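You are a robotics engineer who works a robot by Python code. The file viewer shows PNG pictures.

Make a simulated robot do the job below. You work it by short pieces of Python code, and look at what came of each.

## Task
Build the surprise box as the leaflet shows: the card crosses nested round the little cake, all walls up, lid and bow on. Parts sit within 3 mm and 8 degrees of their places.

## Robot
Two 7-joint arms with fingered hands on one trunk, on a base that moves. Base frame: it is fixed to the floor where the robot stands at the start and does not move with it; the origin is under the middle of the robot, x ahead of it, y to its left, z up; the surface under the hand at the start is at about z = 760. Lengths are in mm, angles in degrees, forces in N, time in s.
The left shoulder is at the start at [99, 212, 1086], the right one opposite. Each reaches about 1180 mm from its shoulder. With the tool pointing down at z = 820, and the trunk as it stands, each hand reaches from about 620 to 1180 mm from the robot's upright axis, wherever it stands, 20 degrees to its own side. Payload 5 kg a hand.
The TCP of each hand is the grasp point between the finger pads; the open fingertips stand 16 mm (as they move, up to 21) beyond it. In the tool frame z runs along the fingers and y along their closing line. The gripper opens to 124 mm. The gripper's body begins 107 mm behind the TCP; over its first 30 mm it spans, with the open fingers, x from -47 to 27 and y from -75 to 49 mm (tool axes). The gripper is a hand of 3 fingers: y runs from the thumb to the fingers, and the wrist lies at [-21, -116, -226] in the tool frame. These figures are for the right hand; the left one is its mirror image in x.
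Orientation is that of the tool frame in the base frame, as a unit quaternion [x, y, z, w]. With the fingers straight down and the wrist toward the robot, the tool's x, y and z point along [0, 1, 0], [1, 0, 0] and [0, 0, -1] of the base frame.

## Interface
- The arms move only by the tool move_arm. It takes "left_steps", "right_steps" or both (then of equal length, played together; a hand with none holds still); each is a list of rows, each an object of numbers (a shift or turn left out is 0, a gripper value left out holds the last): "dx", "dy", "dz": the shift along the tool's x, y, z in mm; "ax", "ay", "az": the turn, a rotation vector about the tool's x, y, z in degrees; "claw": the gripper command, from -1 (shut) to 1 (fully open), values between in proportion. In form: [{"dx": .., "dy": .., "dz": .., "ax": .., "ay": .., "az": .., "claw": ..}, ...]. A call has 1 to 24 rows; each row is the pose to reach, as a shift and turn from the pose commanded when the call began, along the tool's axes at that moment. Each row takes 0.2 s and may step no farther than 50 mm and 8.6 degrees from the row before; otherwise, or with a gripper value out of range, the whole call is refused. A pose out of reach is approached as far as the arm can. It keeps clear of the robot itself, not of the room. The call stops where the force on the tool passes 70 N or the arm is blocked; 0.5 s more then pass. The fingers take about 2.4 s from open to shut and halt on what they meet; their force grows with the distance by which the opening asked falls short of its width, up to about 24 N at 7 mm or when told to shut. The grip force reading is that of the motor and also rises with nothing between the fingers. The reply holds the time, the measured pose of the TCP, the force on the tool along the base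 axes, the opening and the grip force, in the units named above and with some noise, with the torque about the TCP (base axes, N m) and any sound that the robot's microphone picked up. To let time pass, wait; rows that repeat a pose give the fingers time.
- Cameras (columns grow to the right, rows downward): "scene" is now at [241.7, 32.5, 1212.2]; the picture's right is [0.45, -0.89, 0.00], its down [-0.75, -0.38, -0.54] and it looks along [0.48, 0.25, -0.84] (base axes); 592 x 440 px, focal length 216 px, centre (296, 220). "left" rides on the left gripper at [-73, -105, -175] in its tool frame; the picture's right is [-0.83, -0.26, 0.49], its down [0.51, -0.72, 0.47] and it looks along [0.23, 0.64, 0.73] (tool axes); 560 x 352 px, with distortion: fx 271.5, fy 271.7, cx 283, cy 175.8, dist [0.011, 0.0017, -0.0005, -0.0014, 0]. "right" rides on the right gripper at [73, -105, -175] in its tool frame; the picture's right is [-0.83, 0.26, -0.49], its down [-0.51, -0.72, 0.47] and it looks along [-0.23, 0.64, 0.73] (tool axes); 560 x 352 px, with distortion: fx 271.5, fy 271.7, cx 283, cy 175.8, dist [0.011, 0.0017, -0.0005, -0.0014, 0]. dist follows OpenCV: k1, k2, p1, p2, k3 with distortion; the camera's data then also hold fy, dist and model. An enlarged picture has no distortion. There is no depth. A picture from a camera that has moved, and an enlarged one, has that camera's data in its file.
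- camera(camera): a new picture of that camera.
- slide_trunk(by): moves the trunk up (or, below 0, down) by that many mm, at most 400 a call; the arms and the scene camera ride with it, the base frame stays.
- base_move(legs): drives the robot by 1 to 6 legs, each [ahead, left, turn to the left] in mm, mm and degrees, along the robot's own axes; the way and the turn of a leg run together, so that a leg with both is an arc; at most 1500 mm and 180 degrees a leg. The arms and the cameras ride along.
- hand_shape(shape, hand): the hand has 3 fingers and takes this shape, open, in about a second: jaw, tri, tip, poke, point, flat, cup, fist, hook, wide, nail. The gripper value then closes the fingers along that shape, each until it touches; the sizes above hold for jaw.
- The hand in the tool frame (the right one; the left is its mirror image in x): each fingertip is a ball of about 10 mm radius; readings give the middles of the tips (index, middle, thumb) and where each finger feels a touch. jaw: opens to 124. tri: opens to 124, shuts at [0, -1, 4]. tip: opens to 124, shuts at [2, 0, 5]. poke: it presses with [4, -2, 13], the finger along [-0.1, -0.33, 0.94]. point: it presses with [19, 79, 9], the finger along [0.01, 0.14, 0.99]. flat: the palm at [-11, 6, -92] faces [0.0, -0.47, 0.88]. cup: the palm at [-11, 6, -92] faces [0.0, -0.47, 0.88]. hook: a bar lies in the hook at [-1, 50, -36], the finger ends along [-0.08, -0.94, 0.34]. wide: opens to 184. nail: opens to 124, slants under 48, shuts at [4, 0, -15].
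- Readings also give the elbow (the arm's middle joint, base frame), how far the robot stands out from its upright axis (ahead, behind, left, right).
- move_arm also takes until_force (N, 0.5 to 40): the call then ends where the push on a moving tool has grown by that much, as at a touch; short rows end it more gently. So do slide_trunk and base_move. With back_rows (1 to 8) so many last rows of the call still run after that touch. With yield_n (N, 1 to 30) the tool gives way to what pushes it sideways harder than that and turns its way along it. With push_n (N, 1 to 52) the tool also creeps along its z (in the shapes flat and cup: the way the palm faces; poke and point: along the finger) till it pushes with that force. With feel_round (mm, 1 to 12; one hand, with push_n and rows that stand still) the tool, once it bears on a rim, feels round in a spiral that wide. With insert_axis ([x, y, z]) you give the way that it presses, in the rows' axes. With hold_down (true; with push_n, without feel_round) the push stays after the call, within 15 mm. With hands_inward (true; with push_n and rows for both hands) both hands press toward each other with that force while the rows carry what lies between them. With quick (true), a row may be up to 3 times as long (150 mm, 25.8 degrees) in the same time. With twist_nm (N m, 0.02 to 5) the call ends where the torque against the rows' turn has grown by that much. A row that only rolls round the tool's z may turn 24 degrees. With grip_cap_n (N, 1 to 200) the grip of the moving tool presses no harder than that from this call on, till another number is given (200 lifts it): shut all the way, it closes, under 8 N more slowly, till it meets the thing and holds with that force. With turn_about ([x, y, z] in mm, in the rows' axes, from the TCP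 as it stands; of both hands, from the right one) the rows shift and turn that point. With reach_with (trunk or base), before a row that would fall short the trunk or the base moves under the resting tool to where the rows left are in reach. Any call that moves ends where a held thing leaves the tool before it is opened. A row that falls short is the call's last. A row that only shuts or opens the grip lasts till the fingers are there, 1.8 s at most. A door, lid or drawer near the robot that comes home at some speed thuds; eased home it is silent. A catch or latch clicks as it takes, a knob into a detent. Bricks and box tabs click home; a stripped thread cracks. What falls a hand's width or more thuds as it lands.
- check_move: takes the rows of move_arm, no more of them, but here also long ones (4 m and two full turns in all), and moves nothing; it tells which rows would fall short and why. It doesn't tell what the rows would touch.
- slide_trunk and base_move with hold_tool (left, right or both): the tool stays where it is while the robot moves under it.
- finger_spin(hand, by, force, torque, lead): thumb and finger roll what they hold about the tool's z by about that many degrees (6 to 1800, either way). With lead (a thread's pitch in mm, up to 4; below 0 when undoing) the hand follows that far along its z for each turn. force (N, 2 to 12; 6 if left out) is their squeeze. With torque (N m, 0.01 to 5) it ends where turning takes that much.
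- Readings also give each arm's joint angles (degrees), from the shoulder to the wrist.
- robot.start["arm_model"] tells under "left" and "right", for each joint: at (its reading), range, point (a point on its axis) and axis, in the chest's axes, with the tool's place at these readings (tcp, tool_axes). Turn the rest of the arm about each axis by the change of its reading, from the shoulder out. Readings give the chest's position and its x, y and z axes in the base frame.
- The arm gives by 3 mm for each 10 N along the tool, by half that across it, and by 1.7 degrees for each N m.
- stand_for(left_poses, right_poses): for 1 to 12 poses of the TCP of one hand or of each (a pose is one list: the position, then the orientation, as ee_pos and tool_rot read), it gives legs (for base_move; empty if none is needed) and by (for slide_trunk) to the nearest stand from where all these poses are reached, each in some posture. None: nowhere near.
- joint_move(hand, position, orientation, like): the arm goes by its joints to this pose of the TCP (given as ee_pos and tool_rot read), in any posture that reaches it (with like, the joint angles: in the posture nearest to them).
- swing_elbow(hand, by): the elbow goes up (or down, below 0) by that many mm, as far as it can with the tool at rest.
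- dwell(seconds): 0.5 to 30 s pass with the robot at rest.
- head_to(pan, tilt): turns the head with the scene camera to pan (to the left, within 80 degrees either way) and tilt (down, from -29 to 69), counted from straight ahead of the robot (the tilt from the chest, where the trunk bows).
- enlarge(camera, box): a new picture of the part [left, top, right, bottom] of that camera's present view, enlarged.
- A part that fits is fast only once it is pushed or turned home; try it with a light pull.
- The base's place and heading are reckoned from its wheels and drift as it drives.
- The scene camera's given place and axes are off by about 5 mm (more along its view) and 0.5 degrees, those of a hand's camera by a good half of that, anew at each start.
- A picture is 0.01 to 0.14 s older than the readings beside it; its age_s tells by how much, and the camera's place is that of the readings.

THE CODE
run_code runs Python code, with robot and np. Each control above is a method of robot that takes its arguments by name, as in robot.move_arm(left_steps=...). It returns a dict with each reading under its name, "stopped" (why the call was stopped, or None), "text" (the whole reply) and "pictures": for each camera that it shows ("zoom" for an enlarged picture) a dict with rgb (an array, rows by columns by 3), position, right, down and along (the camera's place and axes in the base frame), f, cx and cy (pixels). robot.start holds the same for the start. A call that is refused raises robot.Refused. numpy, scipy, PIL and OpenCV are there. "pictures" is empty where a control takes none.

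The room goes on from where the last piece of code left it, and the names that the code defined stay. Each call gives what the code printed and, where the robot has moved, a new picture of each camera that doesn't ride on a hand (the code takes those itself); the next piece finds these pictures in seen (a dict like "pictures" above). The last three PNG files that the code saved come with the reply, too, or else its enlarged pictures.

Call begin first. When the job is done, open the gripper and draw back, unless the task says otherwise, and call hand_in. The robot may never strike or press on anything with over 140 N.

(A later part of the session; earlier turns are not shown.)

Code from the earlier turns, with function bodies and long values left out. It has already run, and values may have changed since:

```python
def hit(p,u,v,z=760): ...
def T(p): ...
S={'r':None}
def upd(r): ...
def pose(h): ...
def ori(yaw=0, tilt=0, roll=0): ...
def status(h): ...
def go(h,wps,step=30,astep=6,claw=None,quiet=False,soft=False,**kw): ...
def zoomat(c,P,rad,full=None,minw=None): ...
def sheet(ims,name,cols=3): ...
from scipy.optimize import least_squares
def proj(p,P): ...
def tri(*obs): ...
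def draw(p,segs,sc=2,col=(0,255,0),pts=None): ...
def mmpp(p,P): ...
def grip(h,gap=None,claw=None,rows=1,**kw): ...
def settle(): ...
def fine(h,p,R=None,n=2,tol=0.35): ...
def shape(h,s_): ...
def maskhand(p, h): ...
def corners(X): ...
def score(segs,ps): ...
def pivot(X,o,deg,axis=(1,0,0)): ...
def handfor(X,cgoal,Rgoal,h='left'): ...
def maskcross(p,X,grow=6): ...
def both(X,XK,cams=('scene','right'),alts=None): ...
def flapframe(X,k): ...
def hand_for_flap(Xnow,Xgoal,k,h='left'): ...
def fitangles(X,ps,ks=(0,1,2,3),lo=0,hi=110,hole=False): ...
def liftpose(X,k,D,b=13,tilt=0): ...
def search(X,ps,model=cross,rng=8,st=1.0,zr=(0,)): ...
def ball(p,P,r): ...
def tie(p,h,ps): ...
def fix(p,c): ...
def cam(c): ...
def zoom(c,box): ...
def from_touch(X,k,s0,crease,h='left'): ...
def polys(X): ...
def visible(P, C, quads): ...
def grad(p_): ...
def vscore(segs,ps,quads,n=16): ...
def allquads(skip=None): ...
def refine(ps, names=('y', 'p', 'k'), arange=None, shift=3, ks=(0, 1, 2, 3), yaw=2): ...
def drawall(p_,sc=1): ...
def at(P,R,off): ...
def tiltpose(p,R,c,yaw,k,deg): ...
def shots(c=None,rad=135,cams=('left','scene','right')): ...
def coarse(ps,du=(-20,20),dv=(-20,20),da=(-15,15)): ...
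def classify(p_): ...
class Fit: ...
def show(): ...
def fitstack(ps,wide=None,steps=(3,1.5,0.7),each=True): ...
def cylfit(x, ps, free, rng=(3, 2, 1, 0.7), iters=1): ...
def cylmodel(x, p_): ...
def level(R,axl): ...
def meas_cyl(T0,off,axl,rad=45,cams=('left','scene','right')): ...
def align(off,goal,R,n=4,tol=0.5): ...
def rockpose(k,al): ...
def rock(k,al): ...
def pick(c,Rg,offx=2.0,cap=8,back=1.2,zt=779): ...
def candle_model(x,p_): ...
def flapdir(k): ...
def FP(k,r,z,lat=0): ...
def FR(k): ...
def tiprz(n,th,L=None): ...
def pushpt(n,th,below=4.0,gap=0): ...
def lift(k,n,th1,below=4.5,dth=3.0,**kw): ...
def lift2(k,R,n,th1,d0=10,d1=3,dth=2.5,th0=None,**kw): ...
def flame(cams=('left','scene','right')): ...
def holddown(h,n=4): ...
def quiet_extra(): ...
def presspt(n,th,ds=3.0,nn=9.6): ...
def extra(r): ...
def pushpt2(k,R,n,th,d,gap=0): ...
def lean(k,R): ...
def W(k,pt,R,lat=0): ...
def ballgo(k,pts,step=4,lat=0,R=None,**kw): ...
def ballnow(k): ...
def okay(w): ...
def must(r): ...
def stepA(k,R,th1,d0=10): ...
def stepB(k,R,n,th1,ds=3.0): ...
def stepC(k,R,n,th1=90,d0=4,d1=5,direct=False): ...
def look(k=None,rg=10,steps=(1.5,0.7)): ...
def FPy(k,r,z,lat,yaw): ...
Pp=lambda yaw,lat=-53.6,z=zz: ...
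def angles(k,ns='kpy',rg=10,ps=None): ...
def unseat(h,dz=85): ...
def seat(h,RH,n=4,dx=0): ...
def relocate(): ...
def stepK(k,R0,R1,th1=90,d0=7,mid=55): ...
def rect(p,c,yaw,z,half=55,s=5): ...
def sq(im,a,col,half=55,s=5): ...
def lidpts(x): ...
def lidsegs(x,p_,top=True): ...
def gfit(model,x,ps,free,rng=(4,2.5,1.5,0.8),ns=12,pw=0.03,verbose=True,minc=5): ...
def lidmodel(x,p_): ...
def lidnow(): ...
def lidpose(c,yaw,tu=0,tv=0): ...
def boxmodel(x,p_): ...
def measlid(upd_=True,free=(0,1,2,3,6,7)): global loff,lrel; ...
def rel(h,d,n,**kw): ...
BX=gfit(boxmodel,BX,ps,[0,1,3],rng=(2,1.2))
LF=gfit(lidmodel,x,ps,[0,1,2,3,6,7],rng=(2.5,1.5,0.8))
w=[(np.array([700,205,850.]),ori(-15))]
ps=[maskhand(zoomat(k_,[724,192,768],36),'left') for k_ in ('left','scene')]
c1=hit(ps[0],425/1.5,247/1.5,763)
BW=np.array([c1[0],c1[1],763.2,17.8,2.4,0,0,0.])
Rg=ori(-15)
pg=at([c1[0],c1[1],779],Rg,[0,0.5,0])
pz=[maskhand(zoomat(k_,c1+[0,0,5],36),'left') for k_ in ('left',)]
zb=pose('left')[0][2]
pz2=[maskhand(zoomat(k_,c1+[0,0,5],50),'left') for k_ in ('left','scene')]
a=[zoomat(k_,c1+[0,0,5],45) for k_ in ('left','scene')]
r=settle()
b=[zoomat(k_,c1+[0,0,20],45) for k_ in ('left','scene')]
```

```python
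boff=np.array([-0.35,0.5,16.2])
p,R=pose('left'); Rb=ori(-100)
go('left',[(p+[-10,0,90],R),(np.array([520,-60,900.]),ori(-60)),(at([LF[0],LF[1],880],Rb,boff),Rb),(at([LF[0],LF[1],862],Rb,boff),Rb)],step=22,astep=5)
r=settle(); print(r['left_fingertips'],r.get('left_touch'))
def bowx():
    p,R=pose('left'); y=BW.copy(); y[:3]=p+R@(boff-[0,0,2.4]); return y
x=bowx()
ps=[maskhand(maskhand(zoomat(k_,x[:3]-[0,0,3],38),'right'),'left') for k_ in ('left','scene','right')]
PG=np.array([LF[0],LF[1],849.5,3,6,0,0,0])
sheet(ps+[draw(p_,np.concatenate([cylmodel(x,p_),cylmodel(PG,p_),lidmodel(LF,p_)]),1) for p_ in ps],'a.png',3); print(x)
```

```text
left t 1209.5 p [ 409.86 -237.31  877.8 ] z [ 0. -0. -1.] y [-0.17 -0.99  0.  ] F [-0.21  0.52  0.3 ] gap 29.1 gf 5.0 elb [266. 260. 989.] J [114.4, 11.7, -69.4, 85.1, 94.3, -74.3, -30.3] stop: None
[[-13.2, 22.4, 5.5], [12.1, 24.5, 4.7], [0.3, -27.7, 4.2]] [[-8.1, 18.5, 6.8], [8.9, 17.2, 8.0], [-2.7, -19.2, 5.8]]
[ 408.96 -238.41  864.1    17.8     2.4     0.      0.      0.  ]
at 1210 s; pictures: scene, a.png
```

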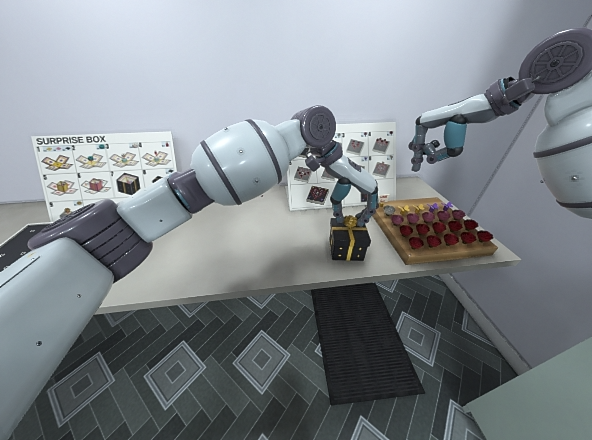

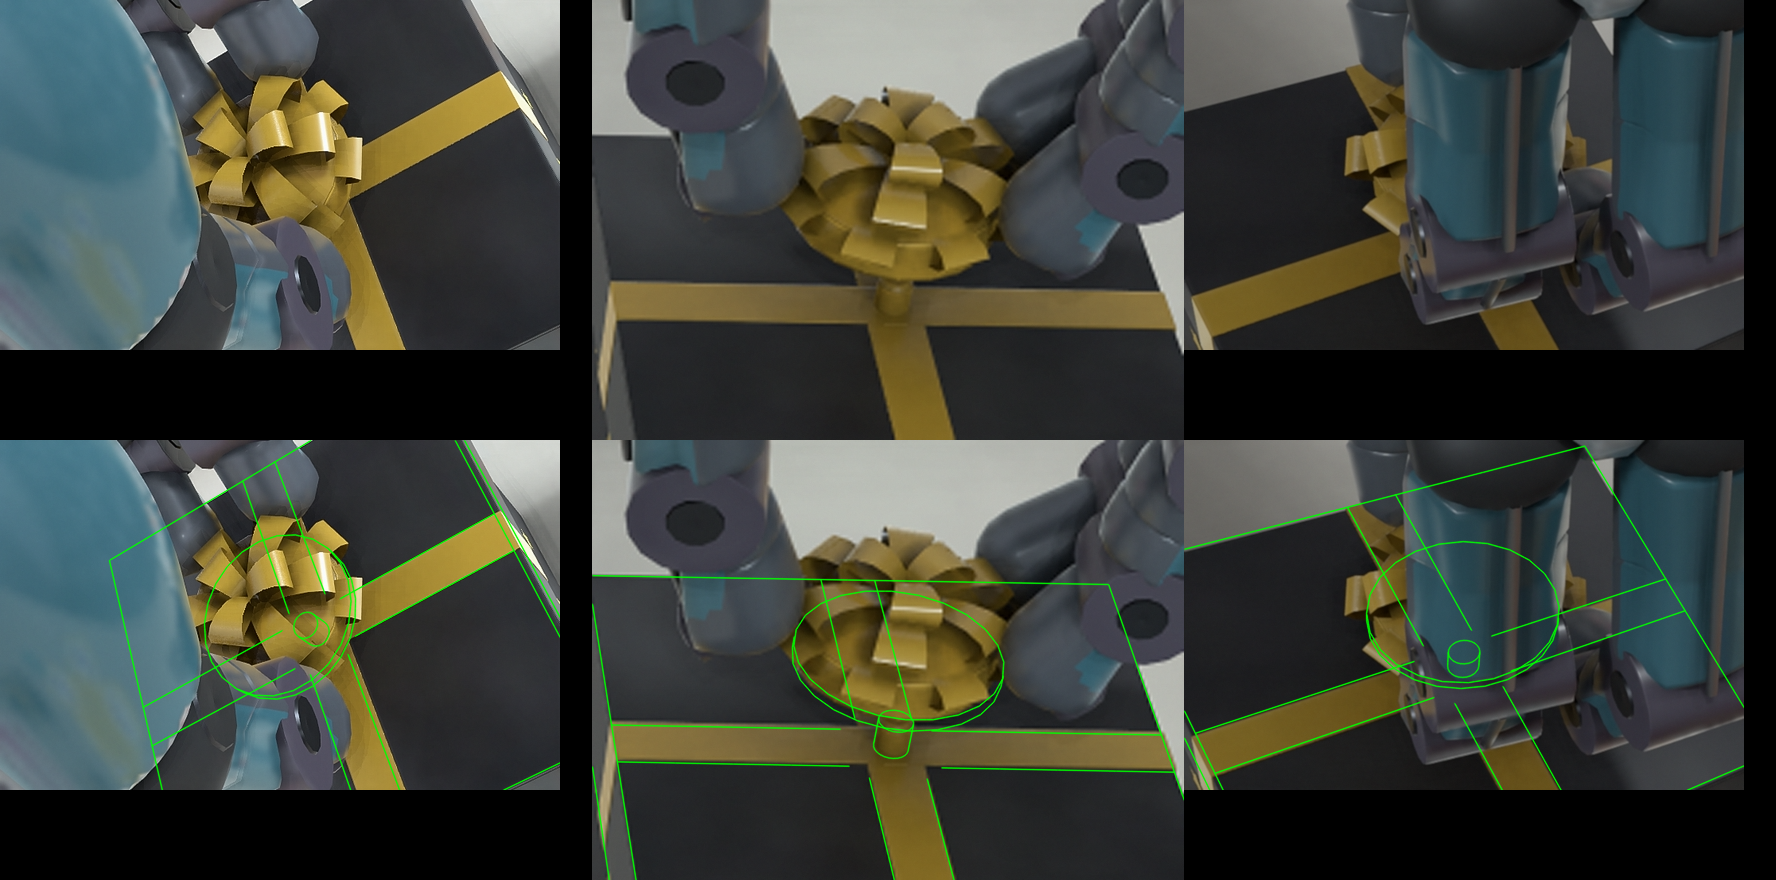

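```python
pb=[maskhand(zoomat(k_,x[:3]+[0,0,2],25),'left') for k_ in ('left','scene')]
sheet([draw(pb[0],None,1.5),draw(pb[1],None,1.5),draw(pz[0],None,1.5),draw(pb[1],cylmodel(x,pb[1]),1.5)],'a.png',2)
```

```text
at 1210 s; pictures: a.png
```

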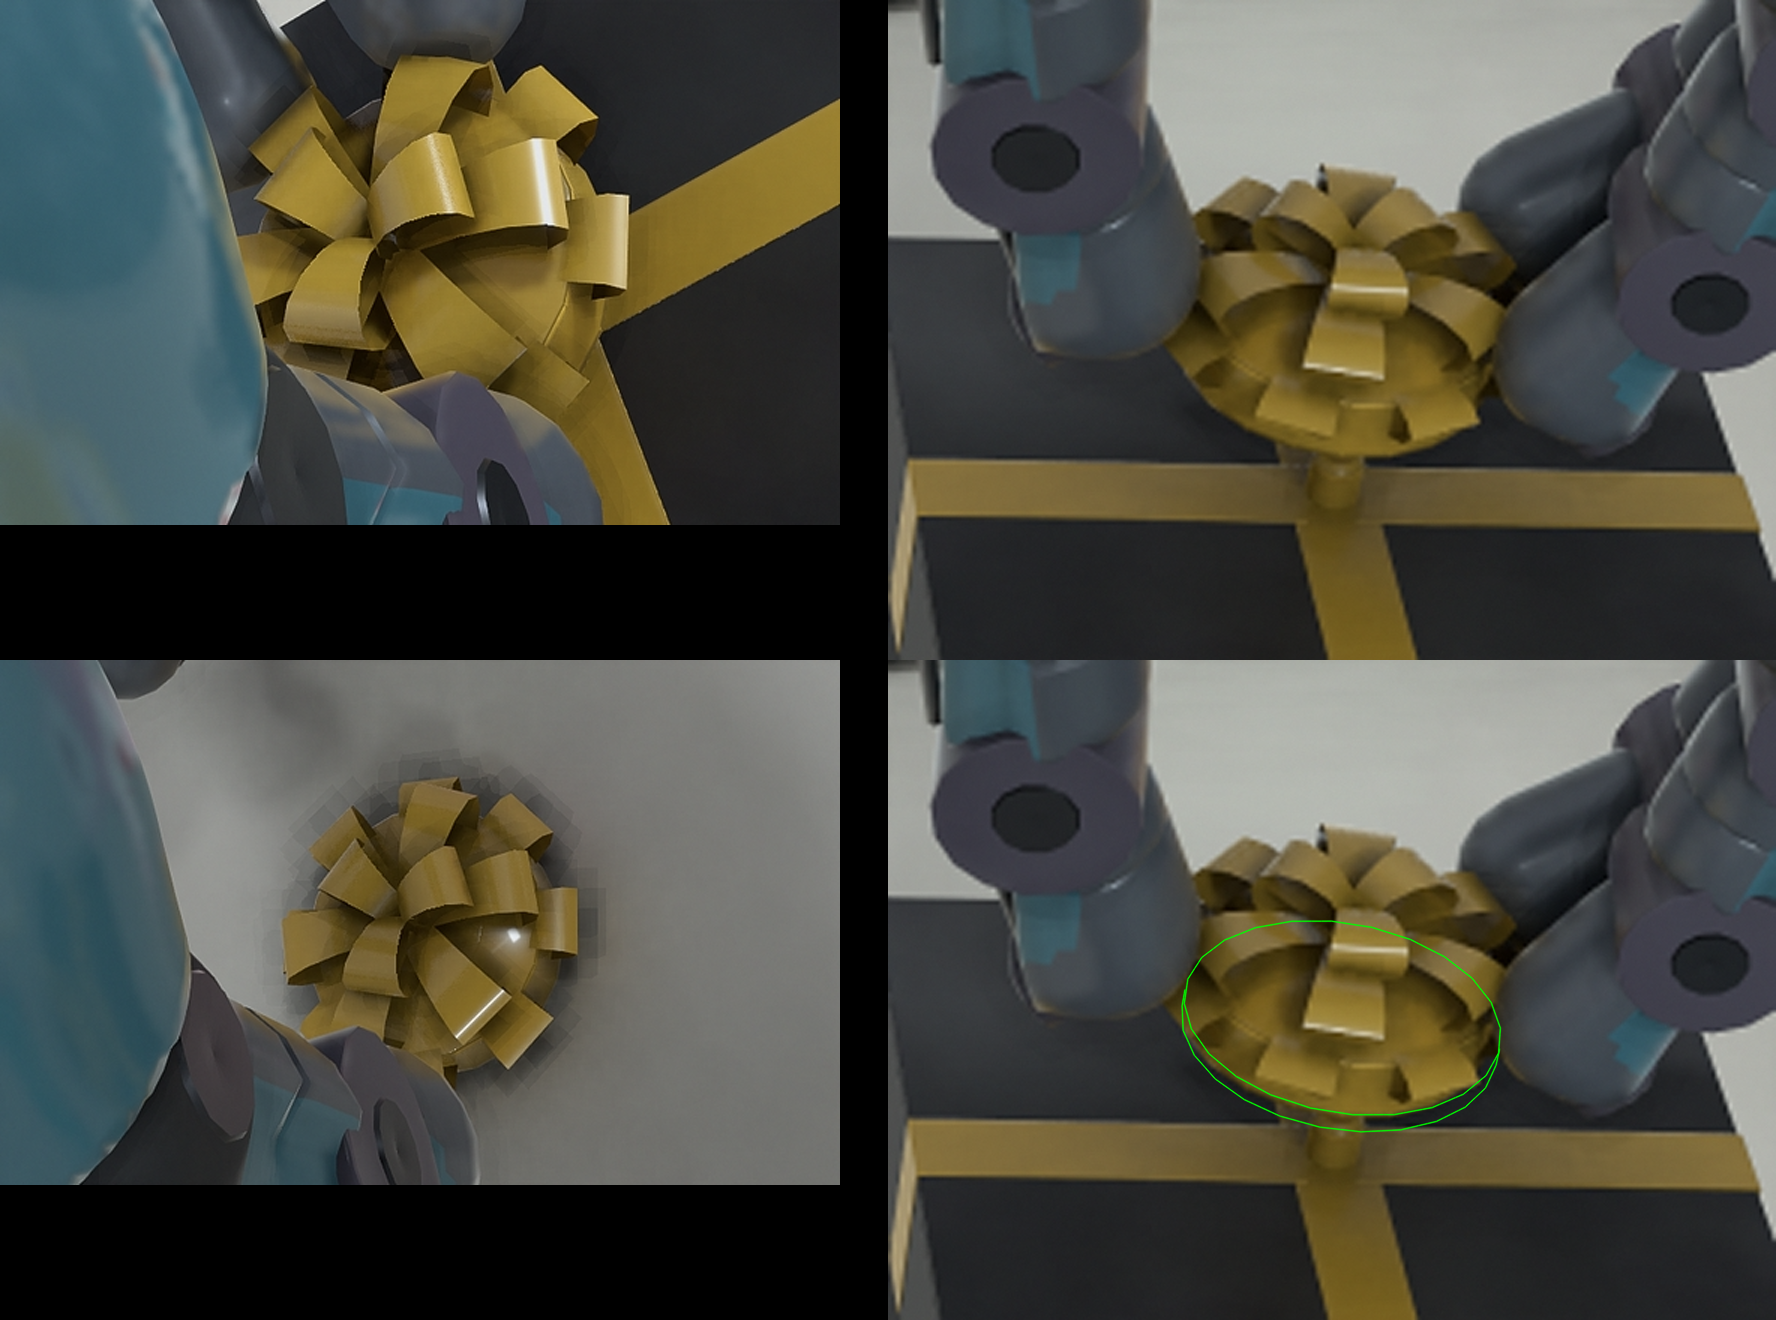

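```python
sc_=lambda a: (np.array(a,float)+0.5)/1.5-0.5
rimS=sc_([(325,408),(380,434),(420,447),(470,456),(520,453),(565,439),(597,408),(300,378)])
rimL=sc_([(602,305),(603,332),(596,355),(577,168),(596,197)])
rimT=sc_([(560,305),(553,328),(490,405),(470,412),(548,222),(535,200)])
def cres(p_,pts,c,r):
    a=np.radians(np.arange(0,360,0.5)); uv=proj(p_,c+np.stack([r*np.cos(a),r*np.sin(a),0*a],1)); ctr=proj(p_,c)[0]; out=[]
    for q in pts:
        d=np.linalg.norm(uv-q,axis=1); j=d.argmin(); t=uv[(j+1)%720]-uv[j-1]; n=np.array([-t[1],t[0]])/np.linalg.norm(t); n*=np.sign(n@(uv[j]-ctr)); out.append((q-uv[j])@n*mmpp(p_,c))
    return np.array(out)
psl=[maskhand(maskhand(zoomat(k_,LF[:3]-[0,0,8],80),'right'),'left') for k_ in ('left','scene','right')]
LL=[gfit(lidmodel,LF,[p_],[0,1],rng=(2,1.2,0.8)) for p_ in psl]
for r_ in (17.5,18,18.5):
    f=lambda c: np.concatenate([cres(pb[0],rimL,c+LL[0][:3]-LF[:3],r_),cres(pb[1],rimS,c+LL[1][:3]-LF[:3],r_)])
    s=least_squares(f,[409,-238.5,862.],diff_step=1e-5); print(r_,s.x,s.fun.round(1))
print('apex',tri((pb[0],*sc_((388,246))),(pb[1],*sc_((464,256)))))
for z_ in (770,772,774): print(z_,hit(pz[0],*sc_((408,262)),z_),hit(pb[0],*sc_((388,246)),z_+101.3))
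print(pose('left')[0])
```

```text
gfit [ 406.76 -239.75  843.26   -9.38   48.45   21.22    0.     -0.09    5.01] n 136 med 0.05
gfit [ 408.73 -240.16  843.26   -9.38   48.45   21.22    0.     -0.09    5.01] n 174 med 0.09
gfit [ 407.39 -240.55  843.26   -9.38   48.45   21.22    0.     -0.09    5.01] n 125 med 0.05
17.5 [ 410.66 -238.45  861.59] [-0.3  0.5  0.7 -0.3 -0.1  0.2 -0.5 -0.5 -0.1  0.   0.4  0.4  0.1]
18 [ 411.16 -238.58  861.71] [-0.3  0.4  0.6 -0.3 -0.1  0.1 -0.4 -0.4 -0.   0.1  0.3  0.1 -0.1]
18.5 [ 411.65 -238.7   861.84] [-0.3  0.4  0.6 -0.3 -0.   0.1 -0.4 -0.3  0.1  0.2  0.3 -0.1 -0.3]
apex (array([ 407.74, -235.82,  878.86]), [1.22, 1.22])
770 [729.58 191.67 770.  ] [ 409.61 -239.26  871.3 ]
772 [728.47 191.29 772.  ] [ 409.04 -237.97  873.3 ]
774 [727.35 190.92 774.  ] [ 408.48 -236.67  875.3 ]
[ 409.36 -237.97  877.9 ]
at 1210 s; pictures: 2325_zoom.png, 2327_zoom.png, 2329_zoom.png
```

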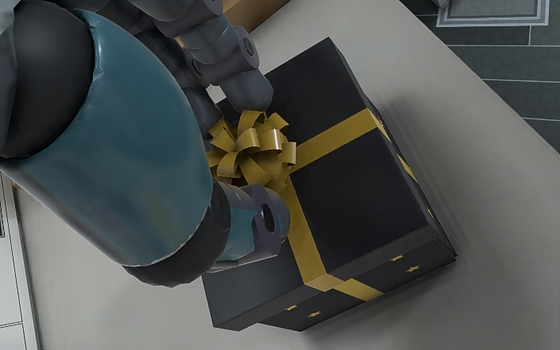

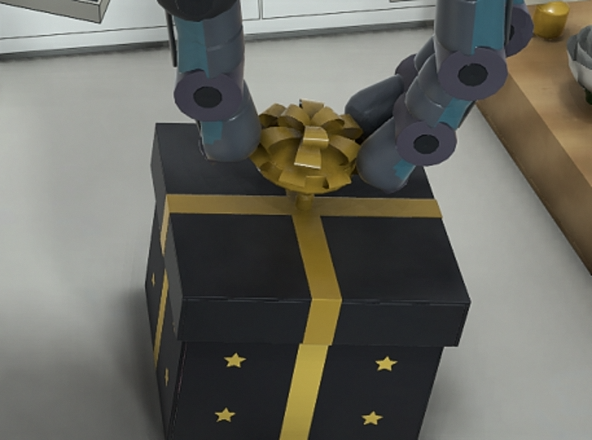

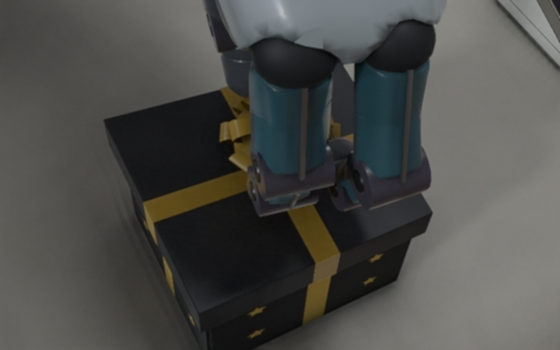

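```python
p,R=pose('left')
# bow base centre in tool frame, as the left camera sees it
bL=np.array([409.25,-238.25,861.7]); boffL=R.T@(bL-p); print(boffL)
def bowrel():
    settle(); p,R=pose('left'); b=p+R@boffL
    pl=maskhand(zoomat('left',LF[:3]-[0,0,8],80),'left'); l=gfit(lidmodel,LF,[pl],[0,1],rng=(2.5,1.2,0.8),verbose=False)
    print('bow-lid',(b-l[:3]).round(2),'tool z',R[:,2].round(3)); return b-l[:3]
d=bowrel()
rel('left',[-d[0],-d[1],-8],4); d=bowrel()
if np.linalg.norm(d[:2])>0.5:
    rel('left',[-d[0],-d[1],-1],2); d=bowrel()
p,R=pose('left'); b=p+R@boffL
pb2=[zoomat(k_,b+[0,0,2],30) for k_ in ('left','scene')]
y=BW.copy(); y[:3]=LF[:3]+d+[0.6,-0.2,2.4]
sheet([draw(pb2[0],None,1.5),draw(pb2[1],np.concatenate([cylmodel(y,pb2[1]),lidmodel(LL[1],pb2[1])]),1.5)],'a.png',2)
```

```text
[-0.09  0.29 16.2 ]
bow-lid [ 2.5   1.46 18.34] tool z [ 0. -0. -1.]
bow-lid [-0.48  0.08  9.64] tool z [ 0. -0. -1.]
at 1212 s; pictures: scene, a.png
```

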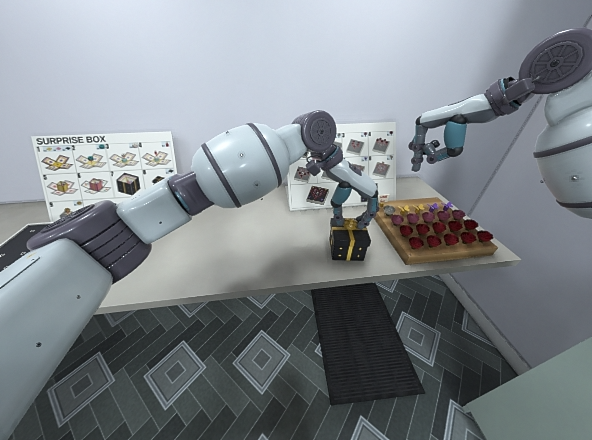

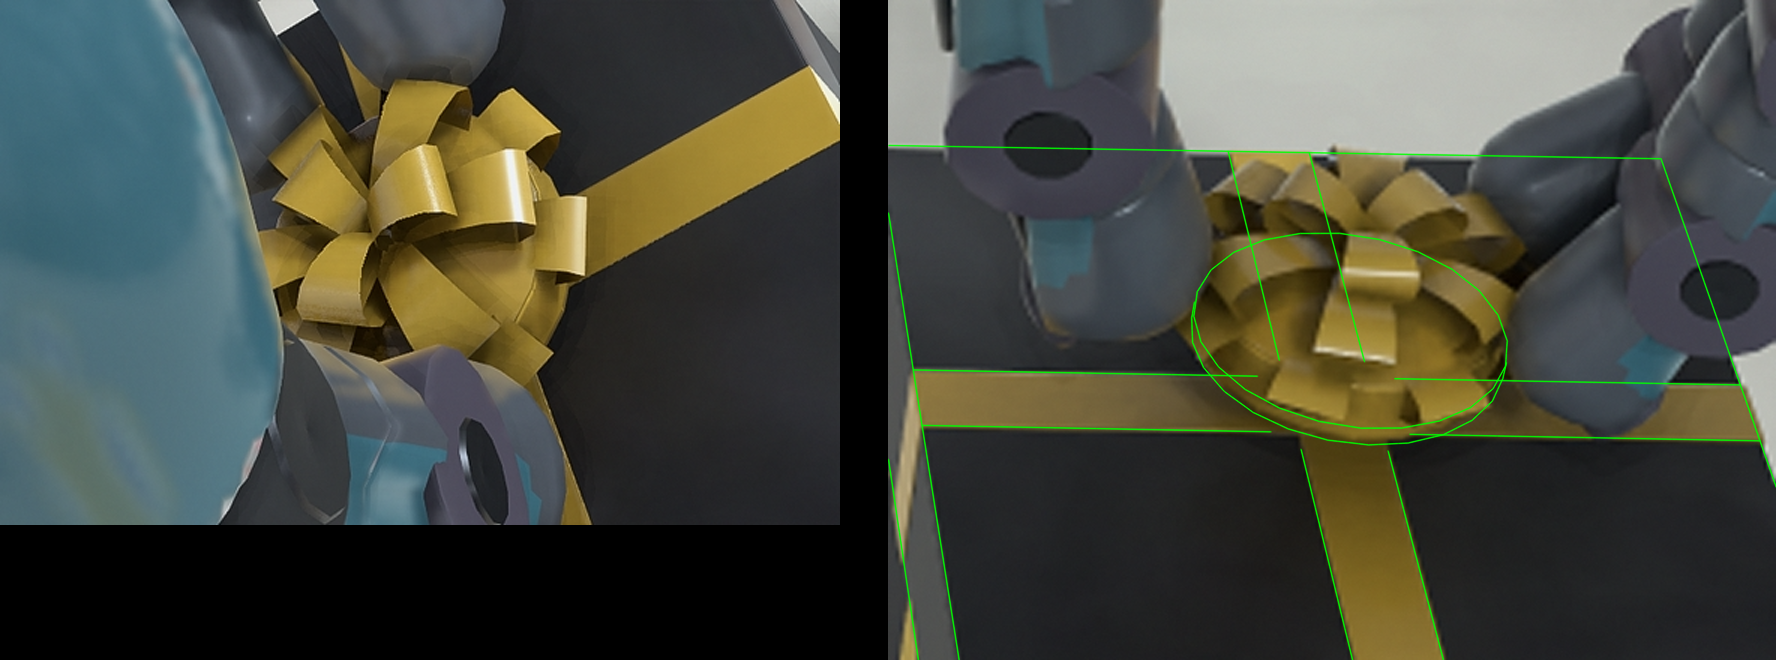

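```python
r=rel('left',[0,0,-11],16,until_force=1.5); status('left'); d=bowrel(); print(S['r'].get('left_touch'),S['r'].get('left_mean force'))
pb2=[zoomat(k_,LF[:3]+[0,0,6],34) for k_ in ('left','scene')]
y=BW.copy(); y[:3]=LL[1][:3]+[0,0,2.4]
sheet([draw(pb2[0],None,1.5),draw(pb2[1],cylmodel(y,pb2[1]),1.5)],'a.png',2)
```

```text
>> stopped in row 11 (left hand): the force on the tool changed by as much as was asked; the commanded pose now lies on the row's line, as far along as the tool got
left t 1215.1 p [ 408.   -240.65  865.9 ] z [ 0. -0. -1.] y [-0.17 -0.99  0.  ] F [0.68 0.58 0.7 ] gap 29.3 gf 5.0 elb [268. 259. 980.] J [113.9, 11.8, -70.5, 85.4, 94.0, -73.1, -30.4] stop: stopped in row 11 (left hand): the force on the tool changed by as much as was asked; the commanded pose now lies on the row's line, as far along as the tool got
bow-lid [-0.1   0.1   6.44] tool z [ 0. -0. -1.]
[[-8.5, 18.4, 6.5], [9.6, 16.9, 8.0], [-1.1, -19.6, 6.4]] [0.12, 0.38, 0.03]
at 1216 s; pictures: scene, a.png
```

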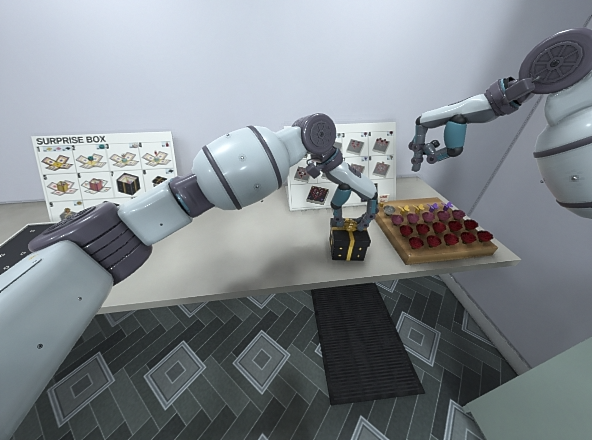

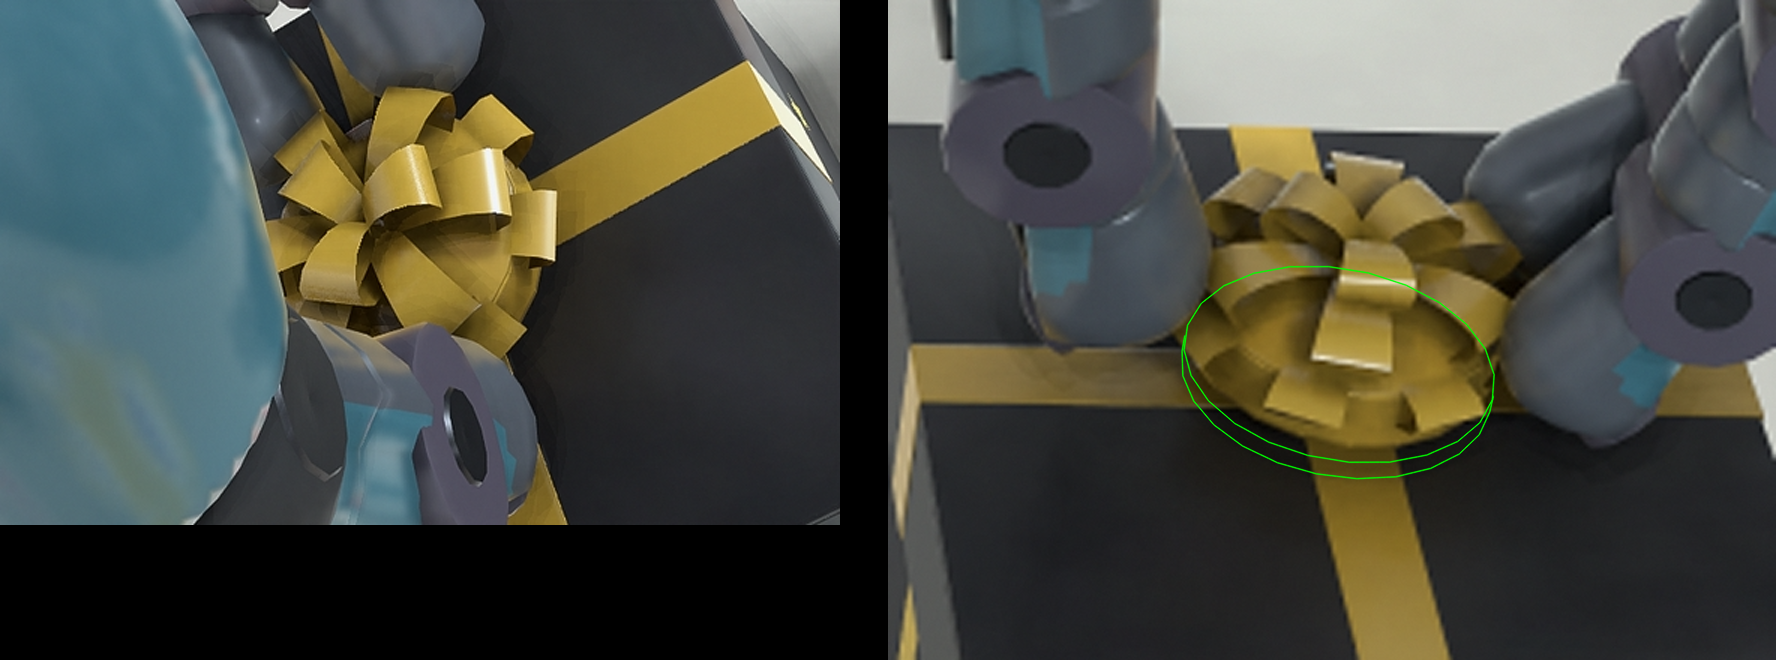

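```python
r=rel('left',[0,0,-8],16,until_force=4); status('left'); d=bowrel(); print(S['r'].get('left_touch'),S['r'].get('left_mean force'),S['r']['left_moment'])
pb2=[zoomat(k_,LF[:3]+[0,0,6],34) for k_ in ('left','scene')]
sheet([draw(pb2[0],None,1.5),draw(pb2[1],cylmodel(y,pb2[1]),1.5)],'a.png',2)
```

```text
>> heard: snap | stopped in row 15 (left hand): the force on the tool changed by as much as was asked; the commanded pose now lies on the row's line, as far along as the tool got
left t 1219.2 p [ 407.05 -240.35  859.6 ] z [ 0. -0. -1.] y [-0.17 -0.99  0.  ] F [-0.29  0.34  1.  ] gap 29.3 gf 4.7 elb [264. 261. 979.] J [113.5, 11.9, -70.5, 85.5, 93.7, -72.9, -30.5] stop: stopped in row 15 (left hand): the force on the tool changed by as much as was asked; the commanded pose now lies on the row's line, as far along as the tool got
bow-lid [ 0.11 -0.54  0.14] tool z [ 0. -0. -1.]
[[-7.7, 17.9, 7.3], [8.2, 17.3, 8.4], [-1.6, -20.3, 6.2]] [-0.39, -0.36, 0.66] [-0.03, 0.0, 0.02]
at 1220 s; pictures: scene, a.png
```

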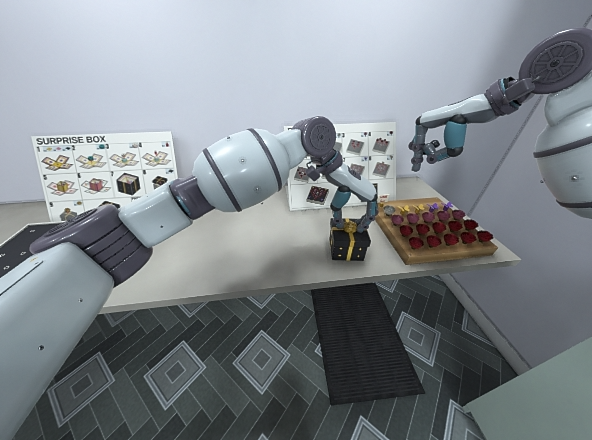

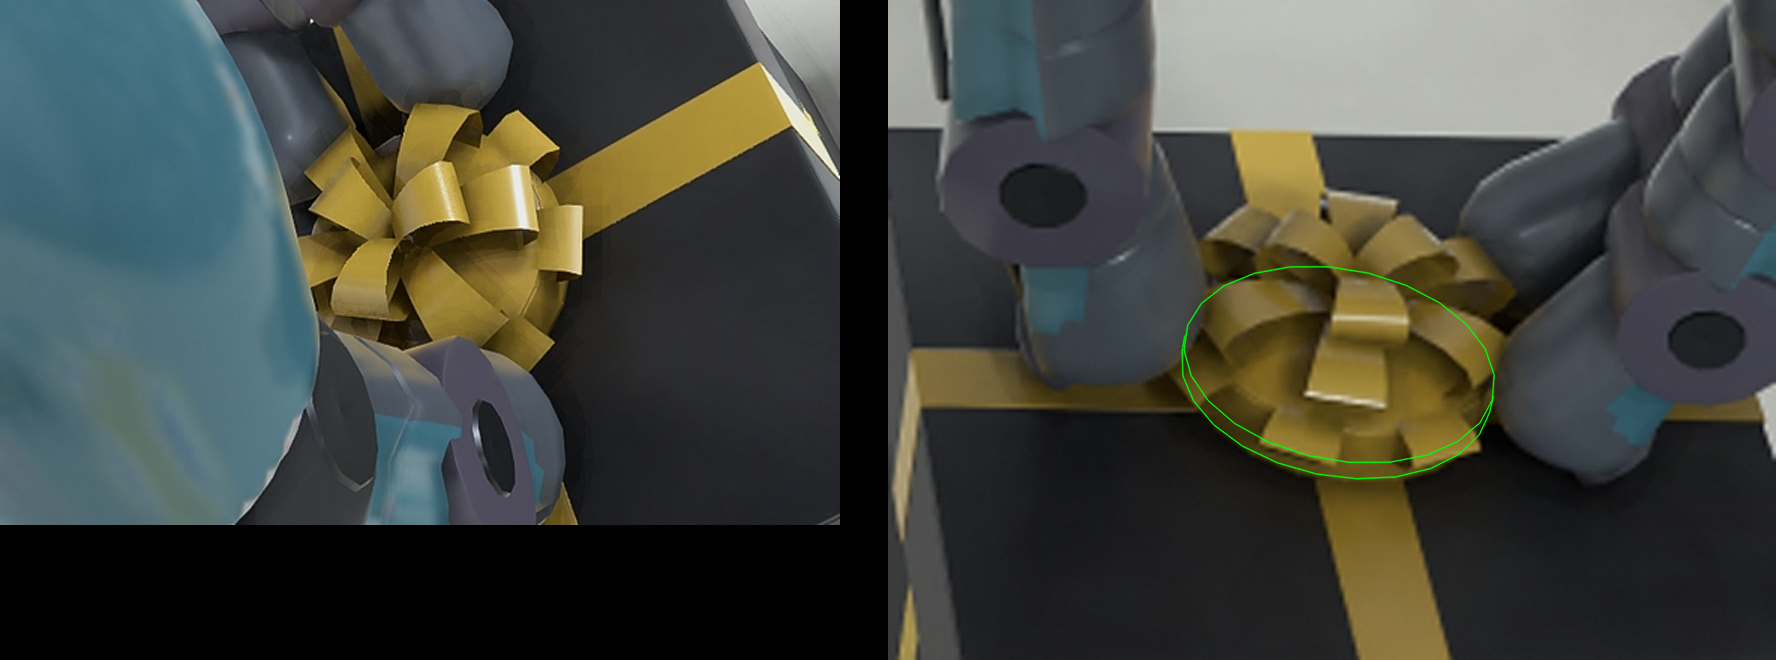

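```python
for g in (35,42,55):
    r=grip('left',gap=g,rows=1); print(r.get('left_touch'))
rel('left',[0,0,25],5)
p,R=pose('left'); go('left',[(p+[0,0,50],R),(np.array([450,-50,960.]),ori(-50))],step=20); settle()
ps=[maskhand(maskhand(zoomat(k_,BX[:3]-[0,0,28],85),'right'),'left') for k_ in ('scene','right','left')]
B2=gfit(boxmodel,BX,ps,[0,1,3],rng=(2,1.2)); L2=gfit(lidmodel,LF,ps,[0,1,2,3,6,7],rng=(2.5,1.5,0.8))
c=[zoomat(k_,LF[:3]+[0,0,5],35) for k_ in ('scene','right','left')]
y=BW.copy(); y[:3]=L2[:3]+[0,0,2.4]
sheet(ps+[draw(p_,cylmodel(y,p_),1) for p_ in c],'a.png',3)
```

```text
None
None
None
left t 1226.9 p [448.51 -50.02 958.7 ] z [-0. -0. -1.] y [ 0.65 -0.76  0.  ] F [ 0.29  0.42 -0.9 ] gap 52.5 gf 0.0 elb [ 215.  438. 1043.] J [120.5, 33.9, -68.5, 104.9, 77.2, -73.6, 20.0] stop: None
gfit [ 407.13 -240.06  843.     -9.37   45.28   81.36    0.      0.      5.12] n 245 med 0.31
gfit [ 406.38 -239.9   843.21   -9.3    48.45   21.22   -0.04    0.04    5.01] n 594 med 0.14
at 1227 s; pictures: scene, a.png
```

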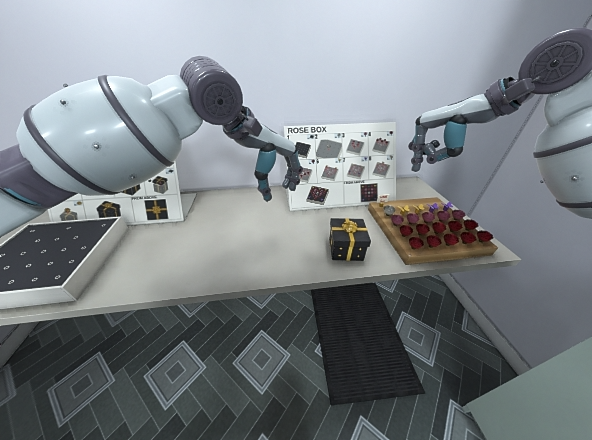

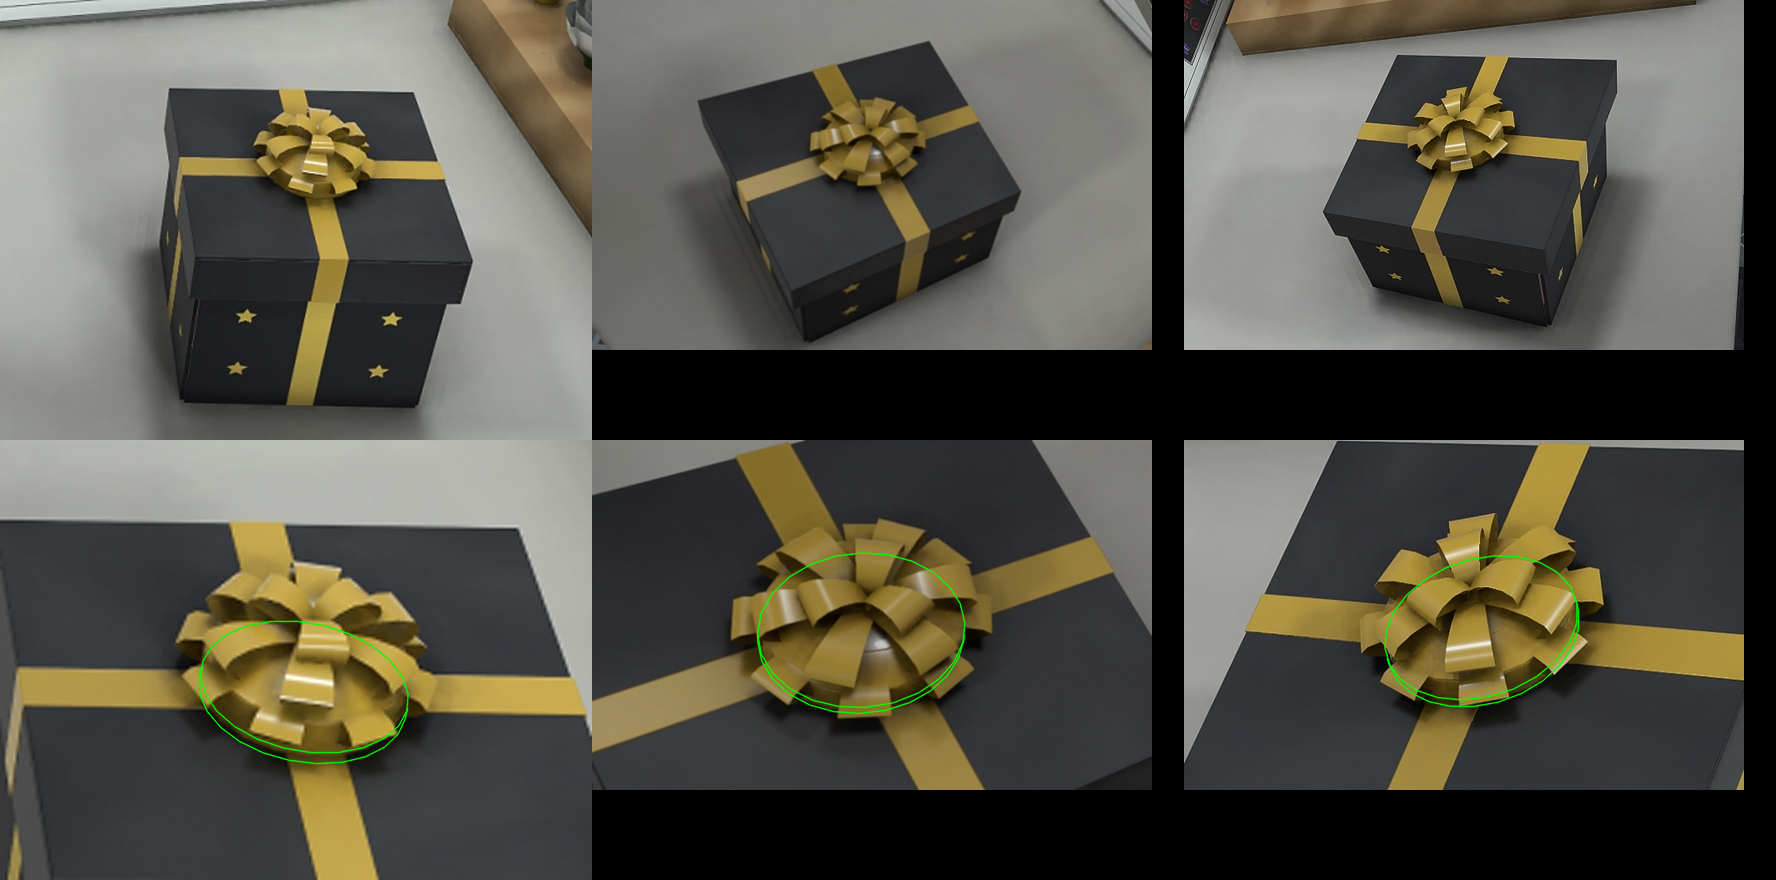

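```python
shape('left','jaw'); shape('right','jaw')
grip('left',claw=1,grip_cap_n=200); grip('right',claw=1,grip_cap_n=200)
go('left',[(np.array([400,60,1080.]),ori(-10,25))],step=25,astep=6)
go('right',[(np.array([425,-390,1090.]),ori(15,10))],step=15,astep=5)
r=upd(robot.dwell(seconds=3))
a=zoomat('left',[700,430,880],200); b=zoomat('scene',[450,-500,790],170); c=zoomat('scene',BX[:3]-[0,0,28],85); d=zoom('scene',[30,128,190,240])
sheet([i for i in (a,b,c,d) if i is not None],'a.png',2); print(r.get('stops so far'))
```

```text
left t 1232.6 p [ 400.13   60.46 1079.5 ] z [ 0.41 -0.07 -0.91] y [ 0.89 -0.16  0.42] F [ 0.16 -0.39 -0.2 ] gap 116.9 gf 0.0 elb [ 147.  527. 1078.] J [125.3, 47.4, -63.7, 131.2, 47.3, -87.9, 66.6] stop: None
right t 1235.3 p [ 424.94 -390.15 1089.7 ] z [ 0.17  0.04 -0.98] y [0.95 0.26 0.17] F [-0.71 -0.13  0.1 ] gap 117.6 gf 0.0 elb [  47. -623.  955.] J [94.3, 56.0, -14.7, 111.9, 68.3, -96.0, 17.6] stop: None
1
at 1239 s; pictures: scene, a.png
```

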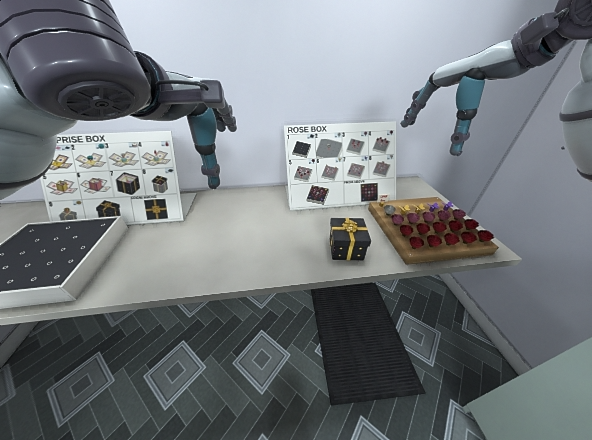

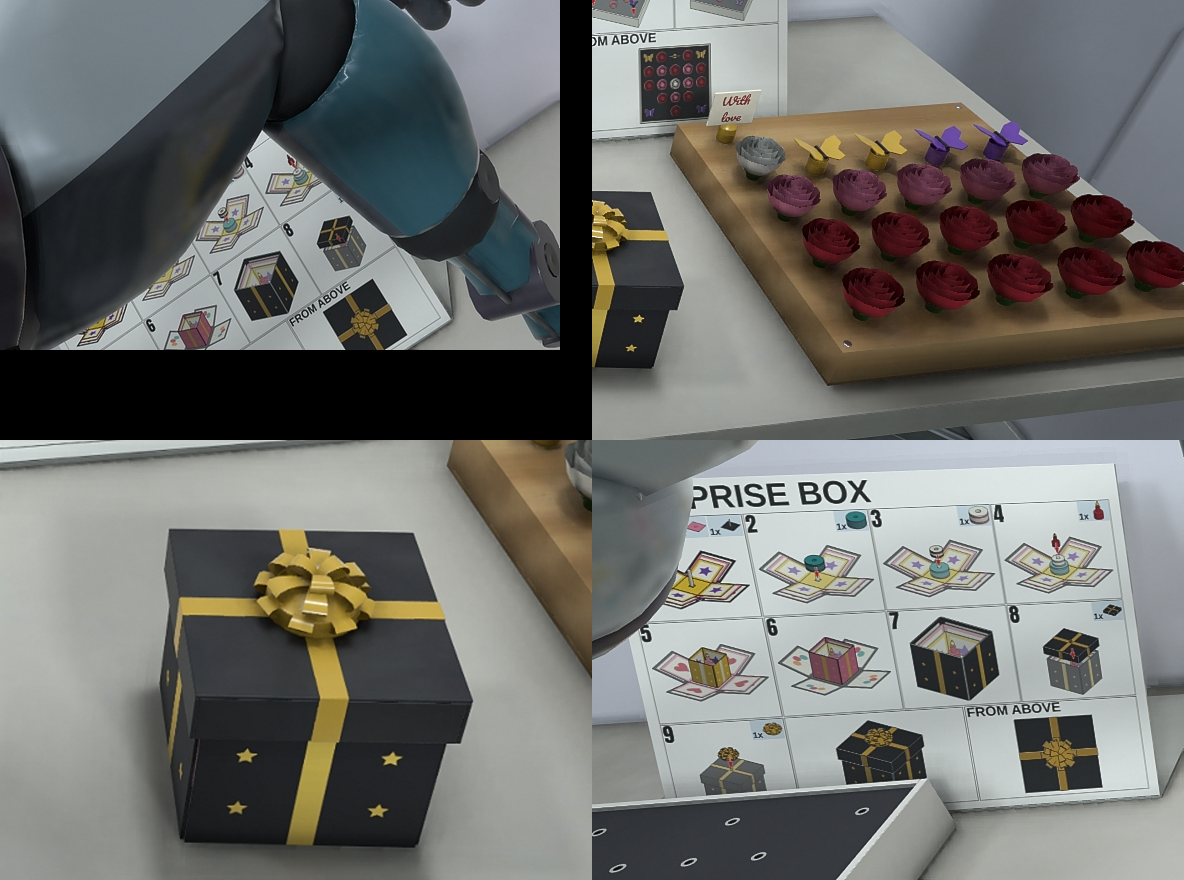

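Request:
hand_in()

```text
Handed in.
```

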